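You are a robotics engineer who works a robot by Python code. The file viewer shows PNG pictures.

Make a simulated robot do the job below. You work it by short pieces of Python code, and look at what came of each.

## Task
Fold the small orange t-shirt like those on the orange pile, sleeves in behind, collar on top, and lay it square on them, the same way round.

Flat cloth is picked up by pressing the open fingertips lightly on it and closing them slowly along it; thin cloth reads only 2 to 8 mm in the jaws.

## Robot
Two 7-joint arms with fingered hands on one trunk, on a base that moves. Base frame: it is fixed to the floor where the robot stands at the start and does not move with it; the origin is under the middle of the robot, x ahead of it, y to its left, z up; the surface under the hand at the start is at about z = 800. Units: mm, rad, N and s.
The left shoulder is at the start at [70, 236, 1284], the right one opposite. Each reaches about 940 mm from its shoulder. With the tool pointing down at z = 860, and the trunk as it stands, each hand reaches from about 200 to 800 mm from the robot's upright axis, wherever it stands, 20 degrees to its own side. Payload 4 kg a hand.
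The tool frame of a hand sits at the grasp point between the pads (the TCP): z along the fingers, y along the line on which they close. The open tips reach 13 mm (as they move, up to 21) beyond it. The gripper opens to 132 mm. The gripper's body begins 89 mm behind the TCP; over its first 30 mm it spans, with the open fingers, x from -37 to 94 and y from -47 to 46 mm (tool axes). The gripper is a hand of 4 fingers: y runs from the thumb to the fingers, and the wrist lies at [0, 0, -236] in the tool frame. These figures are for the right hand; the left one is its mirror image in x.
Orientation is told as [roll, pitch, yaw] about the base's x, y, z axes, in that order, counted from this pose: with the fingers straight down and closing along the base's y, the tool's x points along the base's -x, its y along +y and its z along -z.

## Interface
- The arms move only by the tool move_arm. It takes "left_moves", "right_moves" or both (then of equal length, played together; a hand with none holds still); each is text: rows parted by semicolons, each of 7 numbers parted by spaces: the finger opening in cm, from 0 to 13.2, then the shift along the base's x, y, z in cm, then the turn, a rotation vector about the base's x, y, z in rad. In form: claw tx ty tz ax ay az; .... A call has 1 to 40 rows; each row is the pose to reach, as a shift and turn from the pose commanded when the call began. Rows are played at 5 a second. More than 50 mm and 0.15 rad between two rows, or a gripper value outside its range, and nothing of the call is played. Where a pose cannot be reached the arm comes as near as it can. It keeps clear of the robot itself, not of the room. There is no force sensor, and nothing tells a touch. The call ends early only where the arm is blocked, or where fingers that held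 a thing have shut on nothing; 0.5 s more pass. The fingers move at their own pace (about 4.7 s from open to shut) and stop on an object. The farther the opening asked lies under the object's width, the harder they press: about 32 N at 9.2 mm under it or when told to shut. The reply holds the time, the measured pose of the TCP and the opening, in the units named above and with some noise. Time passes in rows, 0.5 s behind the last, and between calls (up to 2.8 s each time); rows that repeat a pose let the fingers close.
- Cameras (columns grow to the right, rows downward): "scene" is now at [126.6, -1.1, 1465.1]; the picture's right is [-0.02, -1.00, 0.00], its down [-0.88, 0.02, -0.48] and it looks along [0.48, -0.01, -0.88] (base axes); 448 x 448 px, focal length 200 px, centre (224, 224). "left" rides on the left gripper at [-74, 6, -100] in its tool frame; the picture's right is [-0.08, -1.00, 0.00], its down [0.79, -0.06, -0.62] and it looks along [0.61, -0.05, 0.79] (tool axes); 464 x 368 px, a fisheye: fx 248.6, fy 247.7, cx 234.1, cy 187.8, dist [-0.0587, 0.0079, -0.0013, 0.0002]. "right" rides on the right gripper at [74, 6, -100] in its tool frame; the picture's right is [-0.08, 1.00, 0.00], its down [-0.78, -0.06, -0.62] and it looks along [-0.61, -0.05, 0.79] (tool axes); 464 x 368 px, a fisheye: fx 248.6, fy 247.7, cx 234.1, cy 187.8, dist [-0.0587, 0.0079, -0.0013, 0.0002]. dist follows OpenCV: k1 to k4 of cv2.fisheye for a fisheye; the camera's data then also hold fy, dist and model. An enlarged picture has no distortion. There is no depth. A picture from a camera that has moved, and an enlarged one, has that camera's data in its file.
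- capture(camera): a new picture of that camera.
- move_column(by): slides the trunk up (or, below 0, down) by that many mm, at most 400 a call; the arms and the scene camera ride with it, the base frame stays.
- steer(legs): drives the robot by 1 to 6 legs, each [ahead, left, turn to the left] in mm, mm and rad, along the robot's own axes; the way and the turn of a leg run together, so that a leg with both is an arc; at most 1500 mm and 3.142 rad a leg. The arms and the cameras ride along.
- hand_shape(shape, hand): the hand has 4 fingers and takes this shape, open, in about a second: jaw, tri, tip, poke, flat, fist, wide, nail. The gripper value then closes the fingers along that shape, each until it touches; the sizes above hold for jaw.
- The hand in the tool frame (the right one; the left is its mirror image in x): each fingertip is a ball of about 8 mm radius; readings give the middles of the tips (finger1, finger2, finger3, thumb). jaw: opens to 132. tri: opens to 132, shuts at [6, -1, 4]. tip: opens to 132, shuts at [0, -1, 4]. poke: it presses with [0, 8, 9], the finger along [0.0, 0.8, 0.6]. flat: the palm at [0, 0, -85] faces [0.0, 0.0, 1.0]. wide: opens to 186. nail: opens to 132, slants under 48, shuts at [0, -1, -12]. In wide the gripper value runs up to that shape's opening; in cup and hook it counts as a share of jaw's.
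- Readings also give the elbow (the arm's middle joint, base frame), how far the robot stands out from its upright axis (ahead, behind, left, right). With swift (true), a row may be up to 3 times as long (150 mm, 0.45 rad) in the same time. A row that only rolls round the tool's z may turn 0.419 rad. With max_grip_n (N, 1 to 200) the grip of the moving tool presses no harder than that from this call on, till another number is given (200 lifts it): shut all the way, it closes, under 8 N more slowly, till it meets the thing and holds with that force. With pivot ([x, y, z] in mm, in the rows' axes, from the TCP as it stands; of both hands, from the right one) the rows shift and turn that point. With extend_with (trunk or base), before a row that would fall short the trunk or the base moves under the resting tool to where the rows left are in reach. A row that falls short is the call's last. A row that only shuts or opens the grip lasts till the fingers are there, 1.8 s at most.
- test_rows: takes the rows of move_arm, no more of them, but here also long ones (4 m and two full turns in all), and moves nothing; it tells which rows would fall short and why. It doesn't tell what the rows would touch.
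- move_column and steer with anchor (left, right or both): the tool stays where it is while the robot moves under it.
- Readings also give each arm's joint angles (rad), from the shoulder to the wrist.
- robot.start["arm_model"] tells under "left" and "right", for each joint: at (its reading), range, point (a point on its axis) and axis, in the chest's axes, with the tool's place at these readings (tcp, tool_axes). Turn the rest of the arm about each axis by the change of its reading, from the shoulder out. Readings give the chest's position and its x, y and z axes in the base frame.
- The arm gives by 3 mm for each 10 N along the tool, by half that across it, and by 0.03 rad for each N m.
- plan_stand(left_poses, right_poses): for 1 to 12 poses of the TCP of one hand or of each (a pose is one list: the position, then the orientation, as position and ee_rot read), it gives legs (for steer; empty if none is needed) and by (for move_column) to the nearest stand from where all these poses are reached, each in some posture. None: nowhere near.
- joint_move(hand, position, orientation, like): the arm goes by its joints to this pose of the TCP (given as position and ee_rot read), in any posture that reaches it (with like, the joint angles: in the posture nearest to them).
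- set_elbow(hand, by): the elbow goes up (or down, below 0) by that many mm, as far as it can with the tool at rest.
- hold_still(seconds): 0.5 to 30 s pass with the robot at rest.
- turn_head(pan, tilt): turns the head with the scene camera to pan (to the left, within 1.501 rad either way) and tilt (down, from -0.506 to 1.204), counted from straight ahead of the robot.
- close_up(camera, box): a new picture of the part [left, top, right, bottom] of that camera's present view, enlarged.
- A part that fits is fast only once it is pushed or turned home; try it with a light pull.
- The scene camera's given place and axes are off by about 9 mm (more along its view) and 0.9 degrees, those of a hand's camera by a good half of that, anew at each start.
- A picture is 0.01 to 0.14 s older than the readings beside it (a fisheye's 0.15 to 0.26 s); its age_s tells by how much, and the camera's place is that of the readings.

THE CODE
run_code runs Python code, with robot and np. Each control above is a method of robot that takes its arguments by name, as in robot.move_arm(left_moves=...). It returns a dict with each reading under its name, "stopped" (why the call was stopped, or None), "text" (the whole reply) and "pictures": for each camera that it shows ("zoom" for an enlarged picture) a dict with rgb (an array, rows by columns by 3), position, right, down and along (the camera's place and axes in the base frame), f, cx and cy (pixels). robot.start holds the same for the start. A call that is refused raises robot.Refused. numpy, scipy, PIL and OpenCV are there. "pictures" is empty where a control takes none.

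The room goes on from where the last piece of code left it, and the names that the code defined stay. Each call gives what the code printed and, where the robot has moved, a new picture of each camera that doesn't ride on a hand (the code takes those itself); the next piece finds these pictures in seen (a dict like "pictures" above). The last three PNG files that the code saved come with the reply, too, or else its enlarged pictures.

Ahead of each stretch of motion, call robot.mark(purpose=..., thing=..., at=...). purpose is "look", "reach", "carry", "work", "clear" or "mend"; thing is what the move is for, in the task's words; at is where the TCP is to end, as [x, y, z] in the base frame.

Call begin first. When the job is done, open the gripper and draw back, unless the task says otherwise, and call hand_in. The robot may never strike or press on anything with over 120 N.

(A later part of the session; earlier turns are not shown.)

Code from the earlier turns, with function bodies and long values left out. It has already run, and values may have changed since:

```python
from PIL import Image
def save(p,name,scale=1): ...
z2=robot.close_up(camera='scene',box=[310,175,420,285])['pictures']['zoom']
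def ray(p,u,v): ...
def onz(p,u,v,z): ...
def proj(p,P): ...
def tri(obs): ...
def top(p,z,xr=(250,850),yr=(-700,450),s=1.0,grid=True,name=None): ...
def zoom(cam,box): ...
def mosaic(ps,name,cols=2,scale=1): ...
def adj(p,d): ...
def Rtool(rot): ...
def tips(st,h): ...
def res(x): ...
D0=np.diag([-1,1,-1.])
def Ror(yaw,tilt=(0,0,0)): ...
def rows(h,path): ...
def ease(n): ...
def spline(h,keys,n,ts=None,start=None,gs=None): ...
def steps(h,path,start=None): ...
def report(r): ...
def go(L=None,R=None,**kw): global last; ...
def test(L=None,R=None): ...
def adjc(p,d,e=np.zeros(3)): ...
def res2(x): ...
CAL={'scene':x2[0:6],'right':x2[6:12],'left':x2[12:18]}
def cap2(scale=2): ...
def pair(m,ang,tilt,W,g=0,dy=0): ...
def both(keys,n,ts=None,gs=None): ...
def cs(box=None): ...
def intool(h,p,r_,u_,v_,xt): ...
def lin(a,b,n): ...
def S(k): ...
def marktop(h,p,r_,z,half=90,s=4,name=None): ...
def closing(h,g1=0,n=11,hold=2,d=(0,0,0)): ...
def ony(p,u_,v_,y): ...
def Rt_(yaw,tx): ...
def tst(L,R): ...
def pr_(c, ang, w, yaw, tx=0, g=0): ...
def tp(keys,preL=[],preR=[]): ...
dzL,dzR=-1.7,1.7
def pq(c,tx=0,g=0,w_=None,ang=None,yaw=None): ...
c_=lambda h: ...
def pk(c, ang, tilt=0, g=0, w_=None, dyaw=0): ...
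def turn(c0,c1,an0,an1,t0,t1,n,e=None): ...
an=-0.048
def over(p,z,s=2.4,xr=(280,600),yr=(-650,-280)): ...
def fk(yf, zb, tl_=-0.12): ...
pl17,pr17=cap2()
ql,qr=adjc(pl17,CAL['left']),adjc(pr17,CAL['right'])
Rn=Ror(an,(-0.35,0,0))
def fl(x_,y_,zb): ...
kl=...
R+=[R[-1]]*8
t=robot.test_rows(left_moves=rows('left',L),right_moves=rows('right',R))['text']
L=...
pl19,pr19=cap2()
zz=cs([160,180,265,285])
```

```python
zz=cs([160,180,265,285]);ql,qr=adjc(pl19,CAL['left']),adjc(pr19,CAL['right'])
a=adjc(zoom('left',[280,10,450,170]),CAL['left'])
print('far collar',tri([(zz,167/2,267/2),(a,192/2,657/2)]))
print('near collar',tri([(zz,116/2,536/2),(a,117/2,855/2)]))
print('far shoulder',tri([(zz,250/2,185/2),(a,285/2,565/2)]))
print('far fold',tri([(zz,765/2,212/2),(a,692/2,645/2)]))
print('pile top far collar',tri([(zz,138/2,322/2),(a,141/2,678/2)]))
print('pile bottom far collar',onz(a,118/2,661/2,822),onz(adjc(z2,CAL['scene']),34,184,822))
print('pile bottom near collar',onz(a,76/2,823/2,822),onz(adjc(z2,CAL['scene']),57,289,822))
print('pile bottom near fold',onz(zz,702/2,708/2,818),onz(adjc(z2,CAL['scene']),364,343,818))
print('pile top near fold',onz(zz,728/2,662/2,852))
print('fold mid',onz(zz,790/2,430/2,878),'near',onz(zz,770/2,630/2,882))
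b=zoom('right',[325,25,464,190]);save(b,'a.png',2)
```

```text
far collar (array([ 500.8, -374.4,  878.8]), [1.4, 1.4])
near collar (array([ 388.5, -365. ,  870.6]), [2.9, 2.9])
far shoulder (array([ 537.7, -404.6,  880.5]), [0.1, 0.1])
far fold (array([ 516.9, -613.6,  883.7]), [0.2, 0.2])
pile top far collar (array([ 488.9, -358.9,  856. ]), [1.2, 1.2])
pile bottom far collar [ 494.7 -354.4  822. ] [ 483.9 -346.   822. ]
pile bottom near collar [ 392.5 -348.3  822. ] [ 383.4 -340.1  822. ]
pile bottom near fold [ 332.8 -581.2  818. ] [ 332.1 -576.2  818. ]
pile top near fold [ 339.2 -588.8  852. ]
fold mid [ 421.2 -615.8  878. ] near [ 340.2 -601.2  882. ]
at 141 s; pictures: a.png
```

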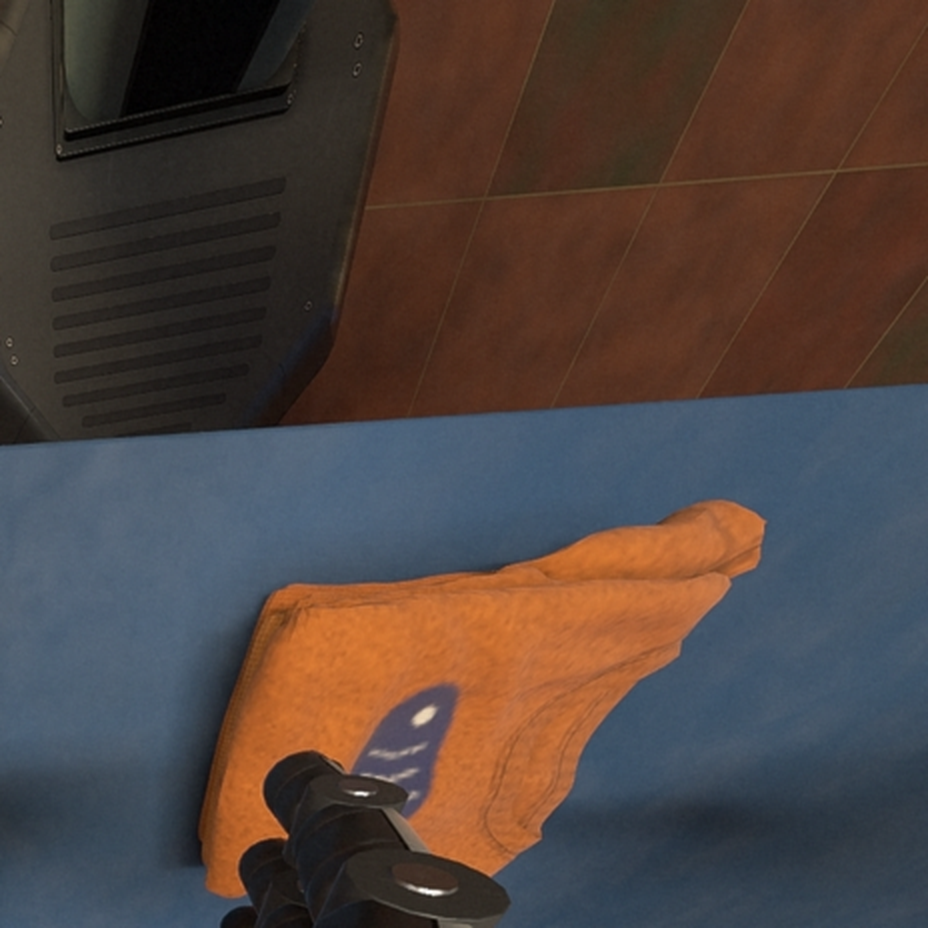

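```python
w=134
def fq(x_,y_,z_): return pk([x_,y_,z_],an,0,132)
k=[fq(436,-500,935),fq(436,-500,896),fq(436,-499,884),fq(432,-481,884),fq(432,-480,900),fq(432,-480,935)]
kl=[(np.array([490,-430,990.]),Ror(an),132)]+[q[0] for q in k];kr=[(np.array([372,-580,990.]),Ror(an),132)]+[q[1] for q in k]
L=spline('left',kl,34,[0,0.27,0.43,0.53,0.6,0.76,0.85,1]);R=spline('right',kr,34,[0,0.27,0.43,0.53,0.6,0.76,0.85,1])
print(steps('left',L),steps('right',R))
t=robot.test_rows(left_moves=rows('left',L),right_moves=rows('right',R))['text'];print(t.split('\n')[0])
if t.startswith('every row'):
    robot.mark(purpose='mend',thing='folded orange t-shirt: square it on the pile',at=[499.,-484.,882.])
    r=go(L,R)
    pl20,pr20=cap2()
    zz=cs([160,180,265,285]);save(zz,'z.png',2)
```

```text
(np.float64(27.1), np.float64(0.0)) (np.float64(29.2), np.float64(0.0))
every row is in reach
t 148.7 stopped None
left [ 495.7 -482.3  934. ] err [-3.7  0.9  0.7] rot mrad [0.2 5.  4. ] g 131.6 tips [[-23.2, 74.0, 5.5], [-0.2, 74.4, 5.7], [23.0, 74.2, 4.5], [0.1, -74.6, 4.0]] q [1.852, 0.218, -2.056, 1.747, -1.11, 0.199, -1.679]
right [ 364.6 -476.6  938.5] err [0.  0.2 1.8] rot mrad [ 4.9 -2.2  1. ] g 131.8 tips [[22.6, 73.9, 4.7], [0.1, 73.8, 5.1], [-23.1, 74.1, 4.8], [-0.5, -76.1, 2.6]] q [1.864, 0.014, -1.946, 2.009, -1.112, 0.106, 2.016]
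at 149 s; pictures: scene, l.png, r.png, z.png
```

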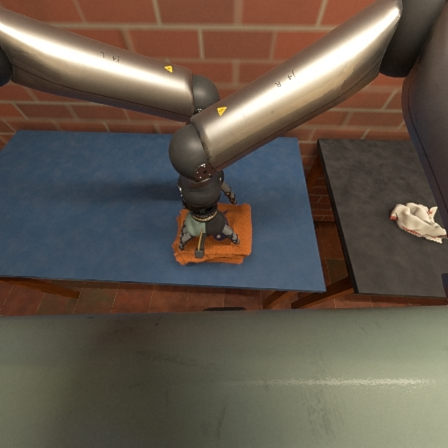

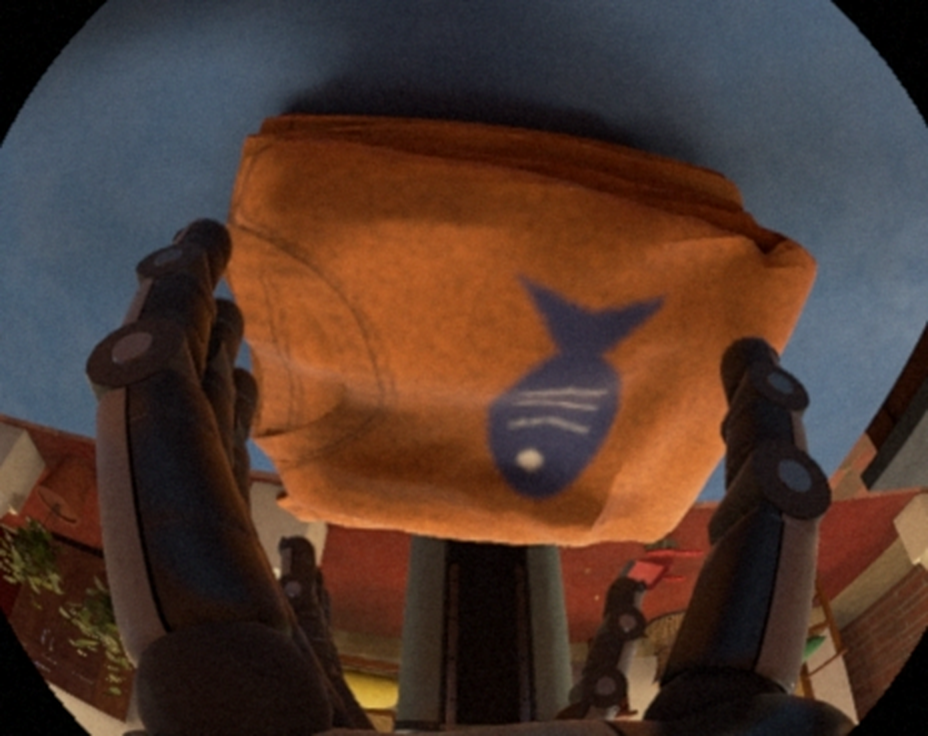

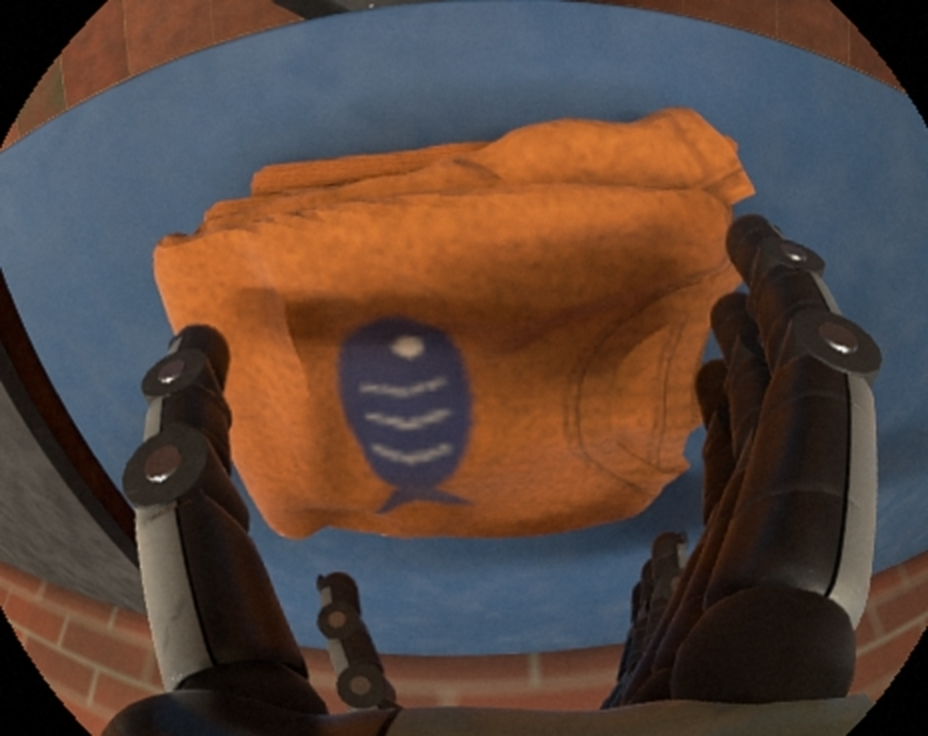

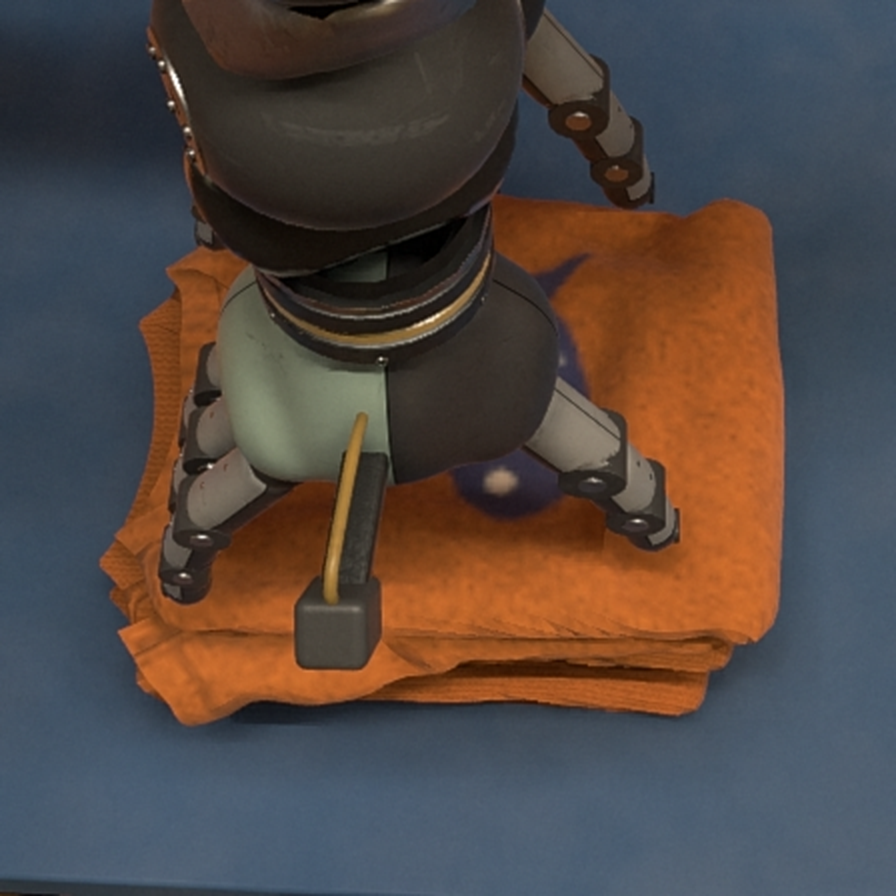

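```python
k=[fq(436,-501,905),fq(436,-502,876)]
L=spline('left',[q[0] for q in k],8);R=spline('right',[q[1] for q in k],8)
r=go(L,R)
pl21,pr21=cap2()
```

```text
t 150.8 stopped None
left [ 499.7 -505.   878.5] err [-3.7  0.2  4.2] rot mrad [-1.8  4.1  6. ] g 132.0 tips [[-22.8, 73.9, 4.1], [0.2, 74.7, 4.7], [23.3, 75.1, 5.0], [0.0, -76.1, 4.1]] q [1.737, 0.129, -2.101, 1.623, -1.054, 0.14, -1.7]
right [ 368.3 -498.7  882.4] err [-0.3  0.1  4.7] rot mrad [ 3.8 -5.2  3. ] g 131.3 tips [[22.6, 73.9, 4.7], [0.1, 73.8, 5.1], [-23.1, 74.1, 4.8], [0.3, -76.0, 2.6]] q [1.766, 0.031, -2.063, 1.984, -1.049, -0.014, 1.951]
at 151 s; pictures: scene, l.png, r.png
```

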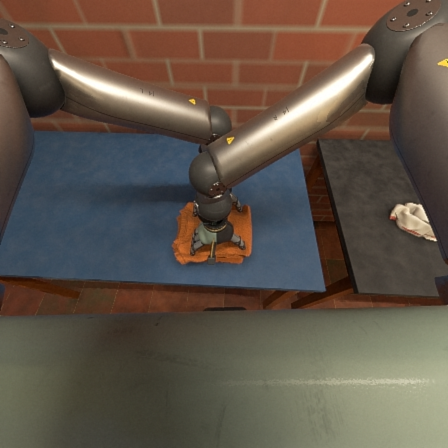

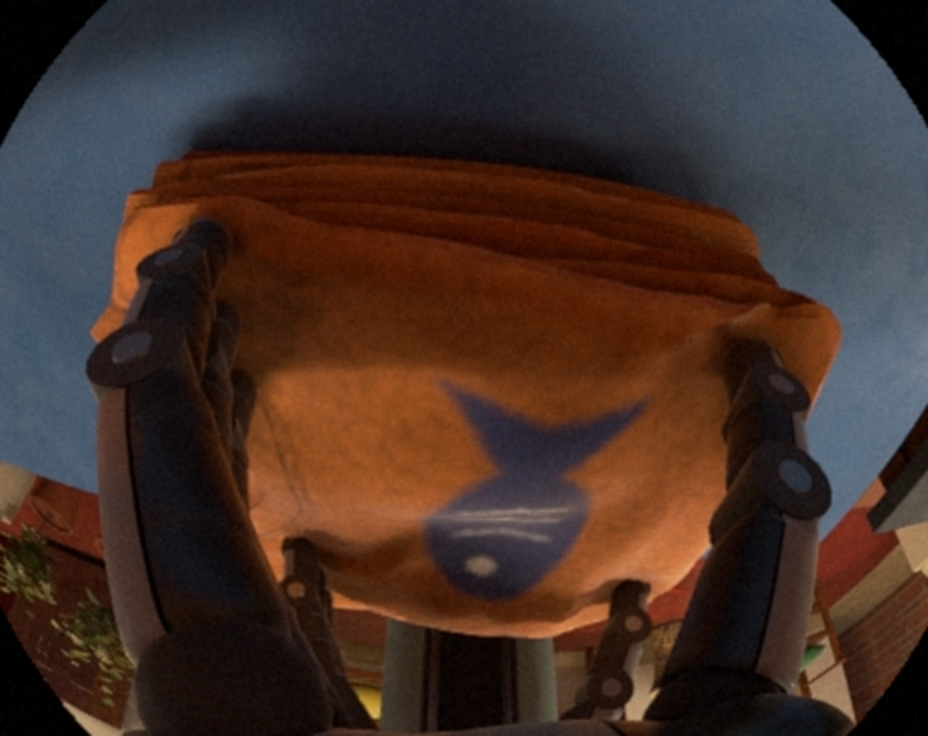

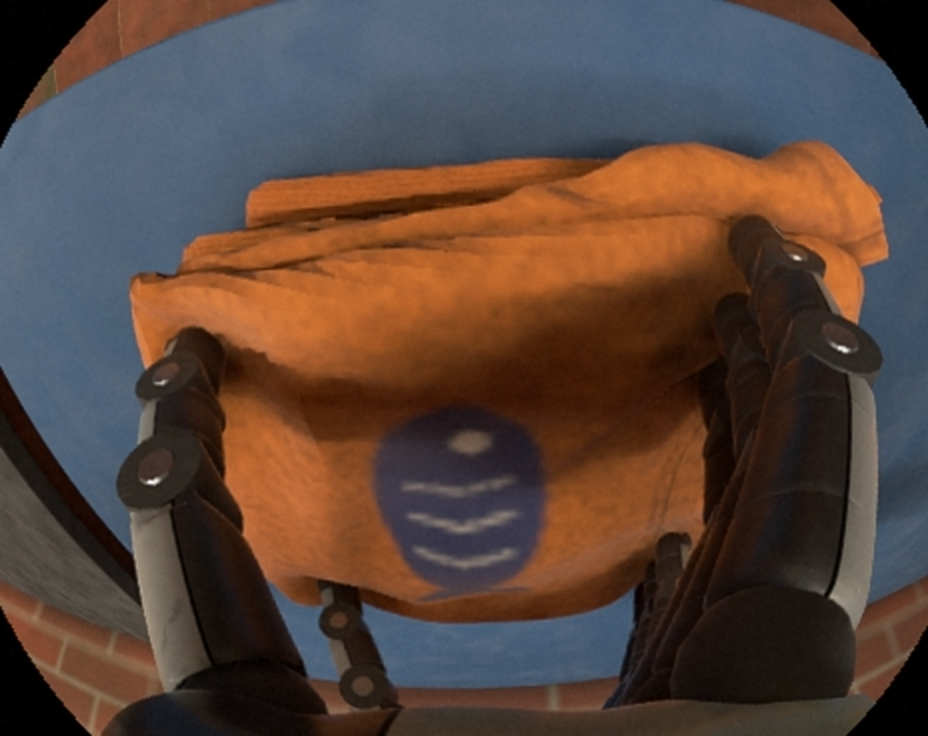

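```python
k=[fq(435,-485,877.3)]
L=spline('left',[q[0] for q in k],7);R=spline('right',[q[1] for q in k],7)
r=go(L,R)
pl22,pr22=cap2()
zz=cs([160,180,265,285]);save(zz,'z.png',2)
```

```text
t 152.7 stopped None
left [ 499.1 -490.2  878.5] err [-3.3 -2.   2.9] rot mrad [-2.9  3.1  4. ] g 131.6 tips [[-22.8, 73.9, 4.1], [0.0, 73.7, 4.7], [23.5, 74.3, 4.8], [-0.4, -76.8, 2.8]] q [1.744, 0.171, -2.108, 1.658, -1.049, 0.129, -1.712]
right [ 368.  -484.7  882.7] err [ 0.4 -2.9  3.7] rot mrad [-0.1 -3.   1. ] g 130.9 tips [[22.6, 73.9, 4.7], [0.1, 73.8, 5.1], [-23.1, 74.1, 4.8], [-0.3, -75.2, 3.8]] q [1.759, -0.009, -2.046, 1.946, -1.063, 0.003, 1.962]
at 153 s; pictures: scene, l.png, r.png, z.png
```

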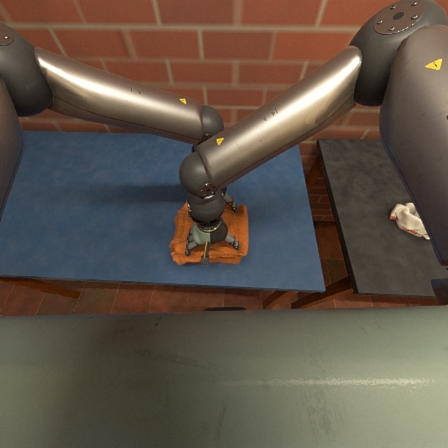

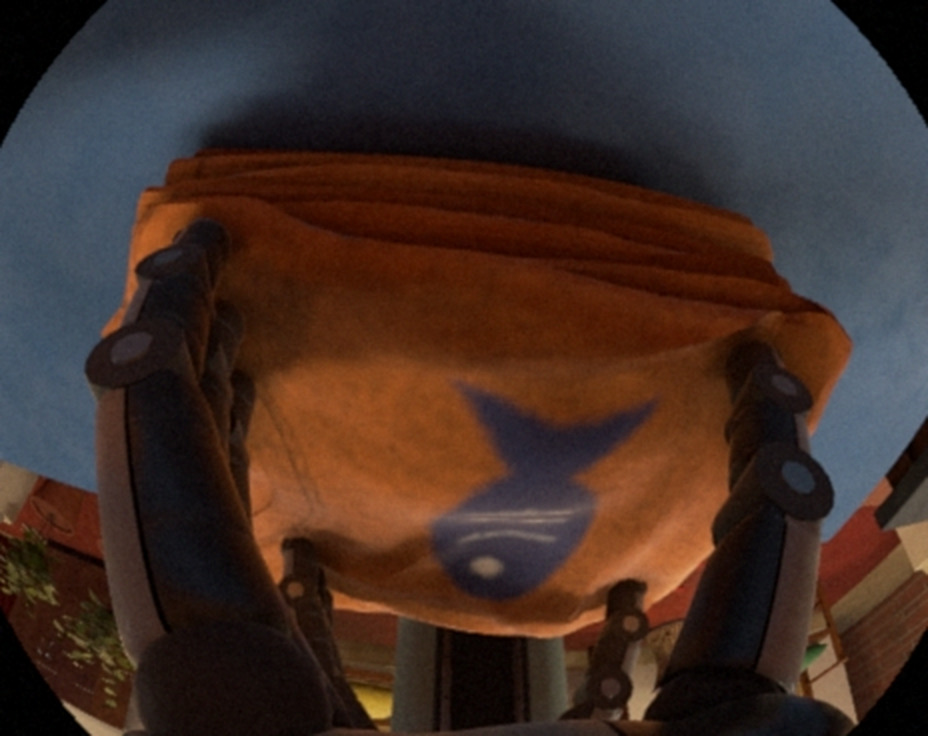

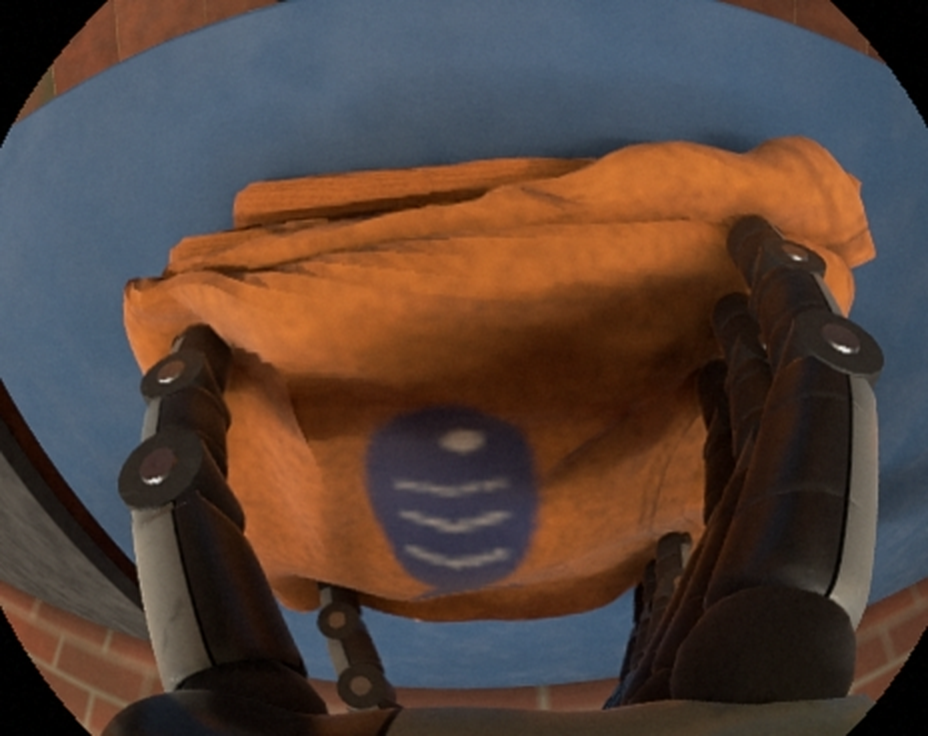

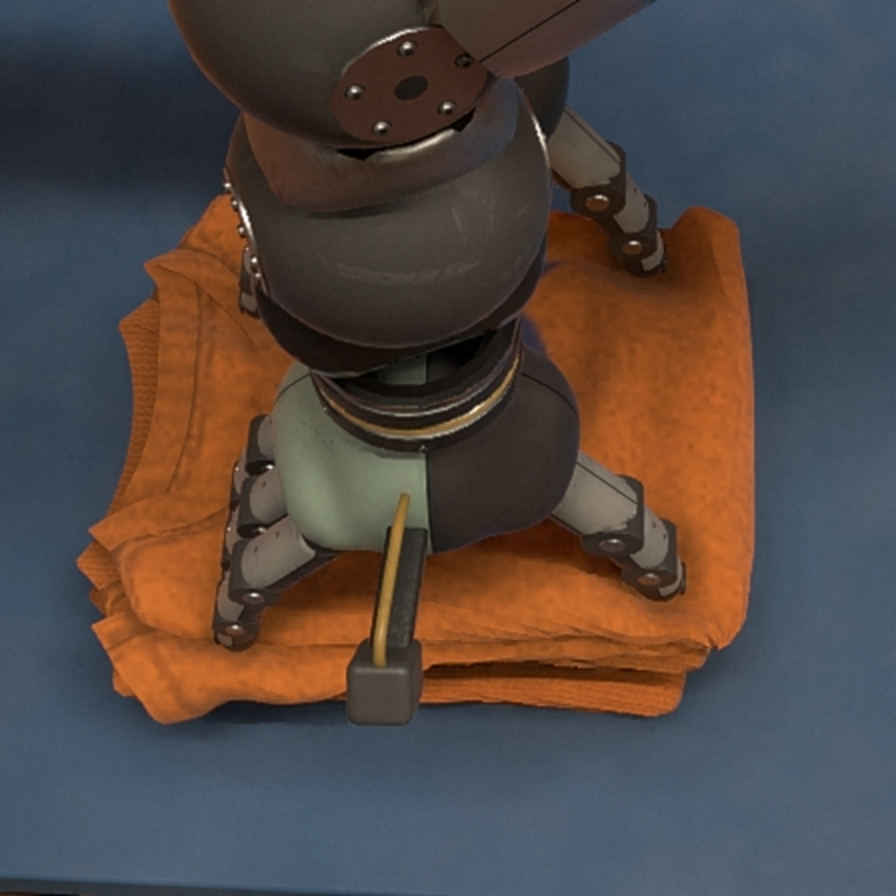

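```python
robot.mark(purpose='clear',thing='folded orange t-shirt on the pile',at=[470.,-290.,1050.])
k=fq(435,-486,930)
L=spline('left',[k[0],(np.array([490,-420,1005.]),Ror(an),132),(np.array([470,-290,1050.]),Ror(an),132)],18,[0,0.27,0.6,1])
R=spline('right',[k[1],(np.array([372,-570,1005.]),Ror(an),132),(np.array([380,-740,1055.]),Ror(an),132)],18,[0,0.27,0.6,1])
print(steps('left',L),steps('right',R))
r=go(L,R)
zz=cs([160,180,265,285]);save(zz,'z.png',2)
a=adjc(zoom('left',[270,20,440,180]),CAL['left']);save(a,'a.png',2)
Image.fromarray(top(zz,878,(280,600),(-650,-280),2.4)).save('t1.png')
```

```text
(np.float64(28.5), np.float64(0.0)) (np.float64(31.6), np.float64(0.0))
t 156.8 stopped None
left [ 466.4 -289.1 1050.3] err [-3.6  0.9  0.3] rot mrad [2.  0.9 4. ] g 131.6 tips [[-23.0, 73.1, 5.6], [0.0, 73.7, 4.7], [23.5, 74.3, 4.8], [-0.6, -76.0, 3.7]] q [2.189, 0.77, -2.11, 2.077, -1.286, 0.332, -1.953]
right [ 379.6 -740.6 1056.5] err [-0.4 -0.6  1.5] rot mrad [ 1.9 -3.1  1. ] g 131.1 tips [[22.6, 73.3, 5.4], [0.1, 73.8, 5.1], [-23.1, 74.1, 4.8], [-0.4, -75.9, 4.3]] q [2.269, 0.862, -2.061, 2.407, -1.285, 0.332, 1.534]
at 157 s; pictures: scene, z.png, a.png, t1.png
```

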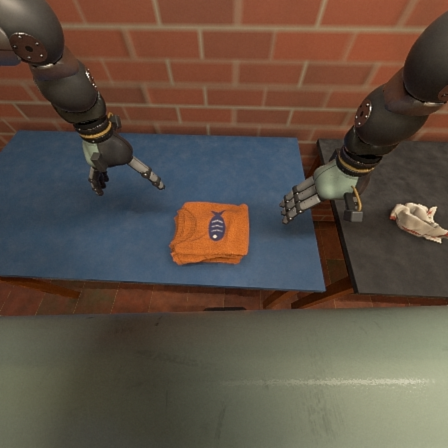

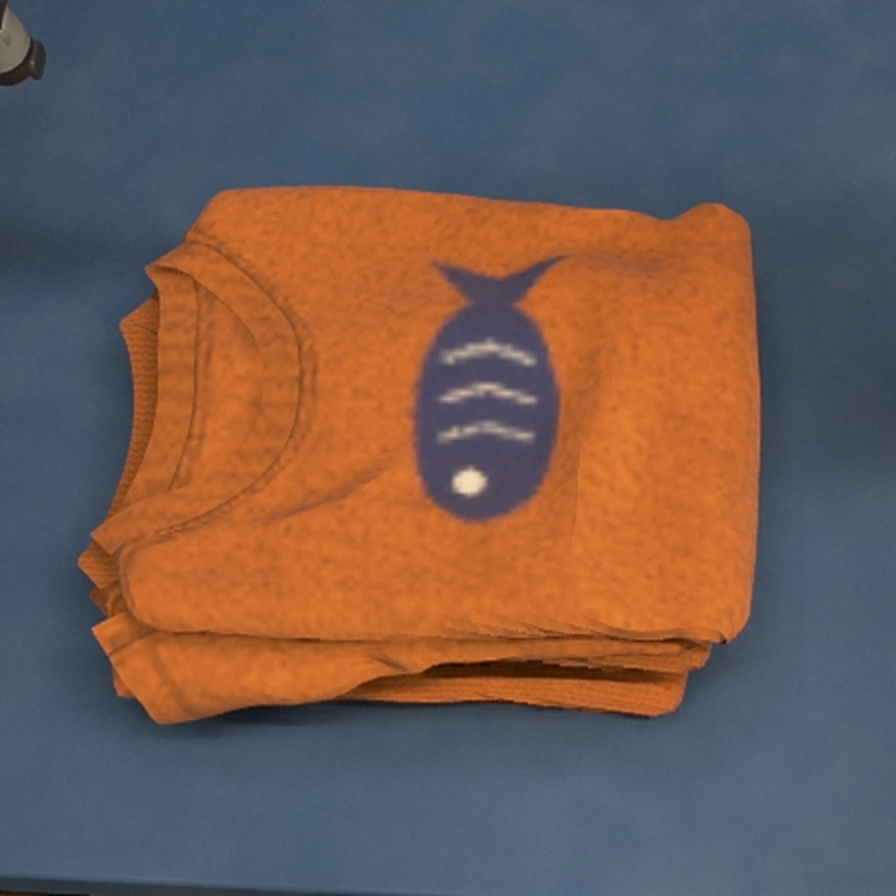

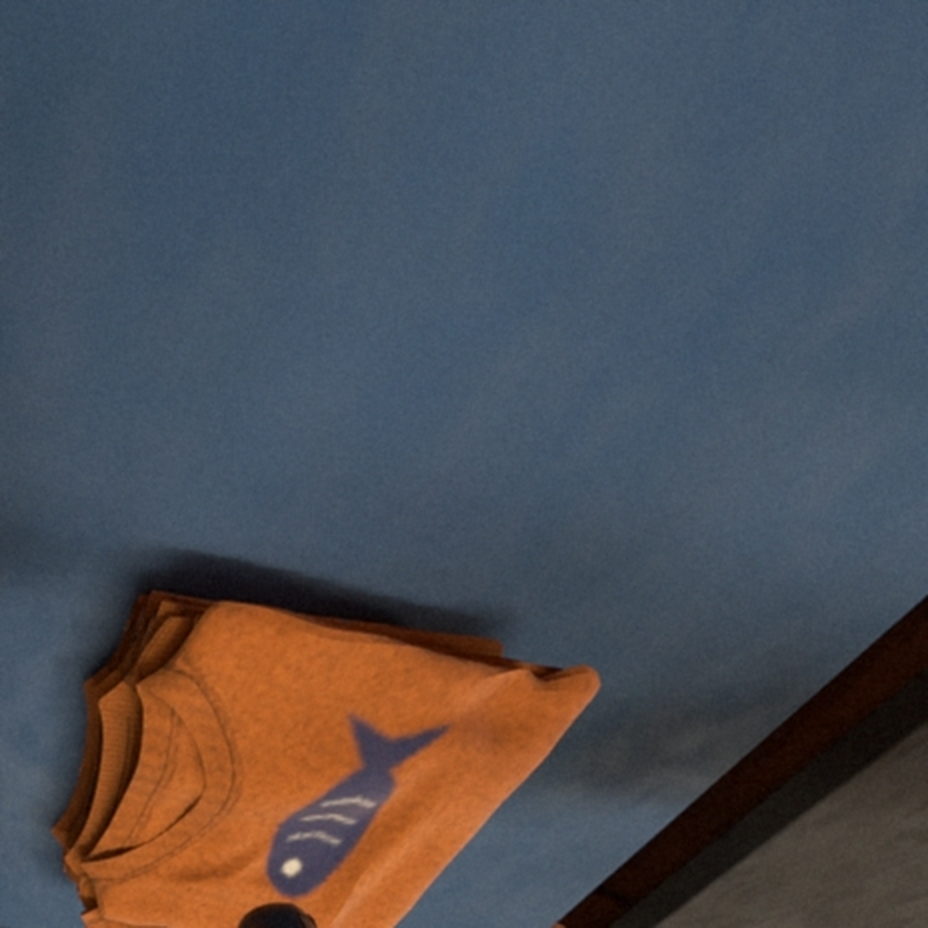

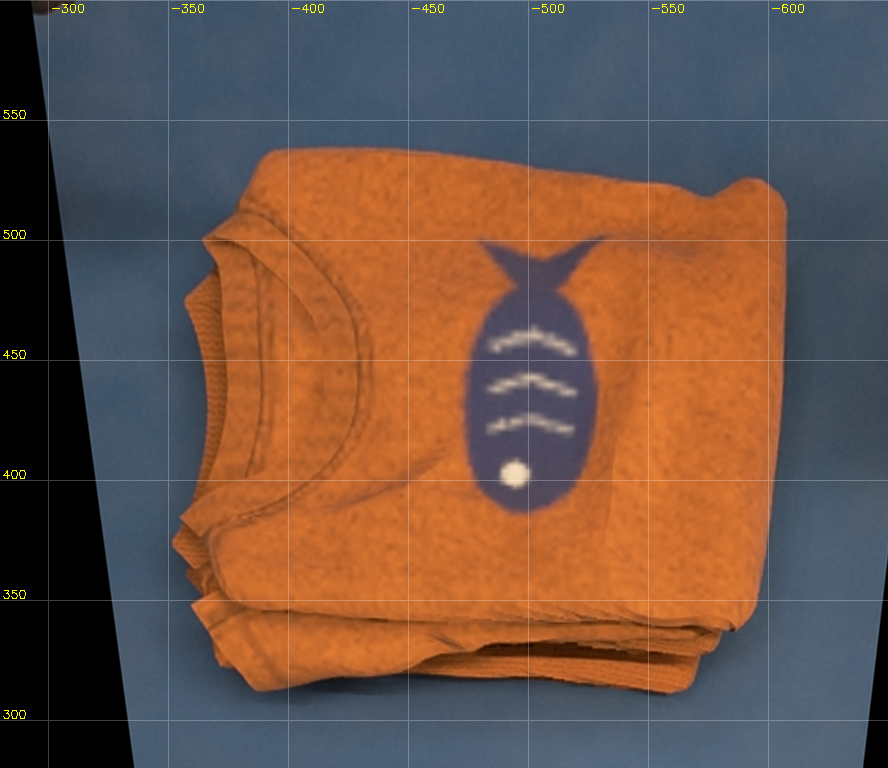

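Request:
hand_in()

```text
Handed in.
```

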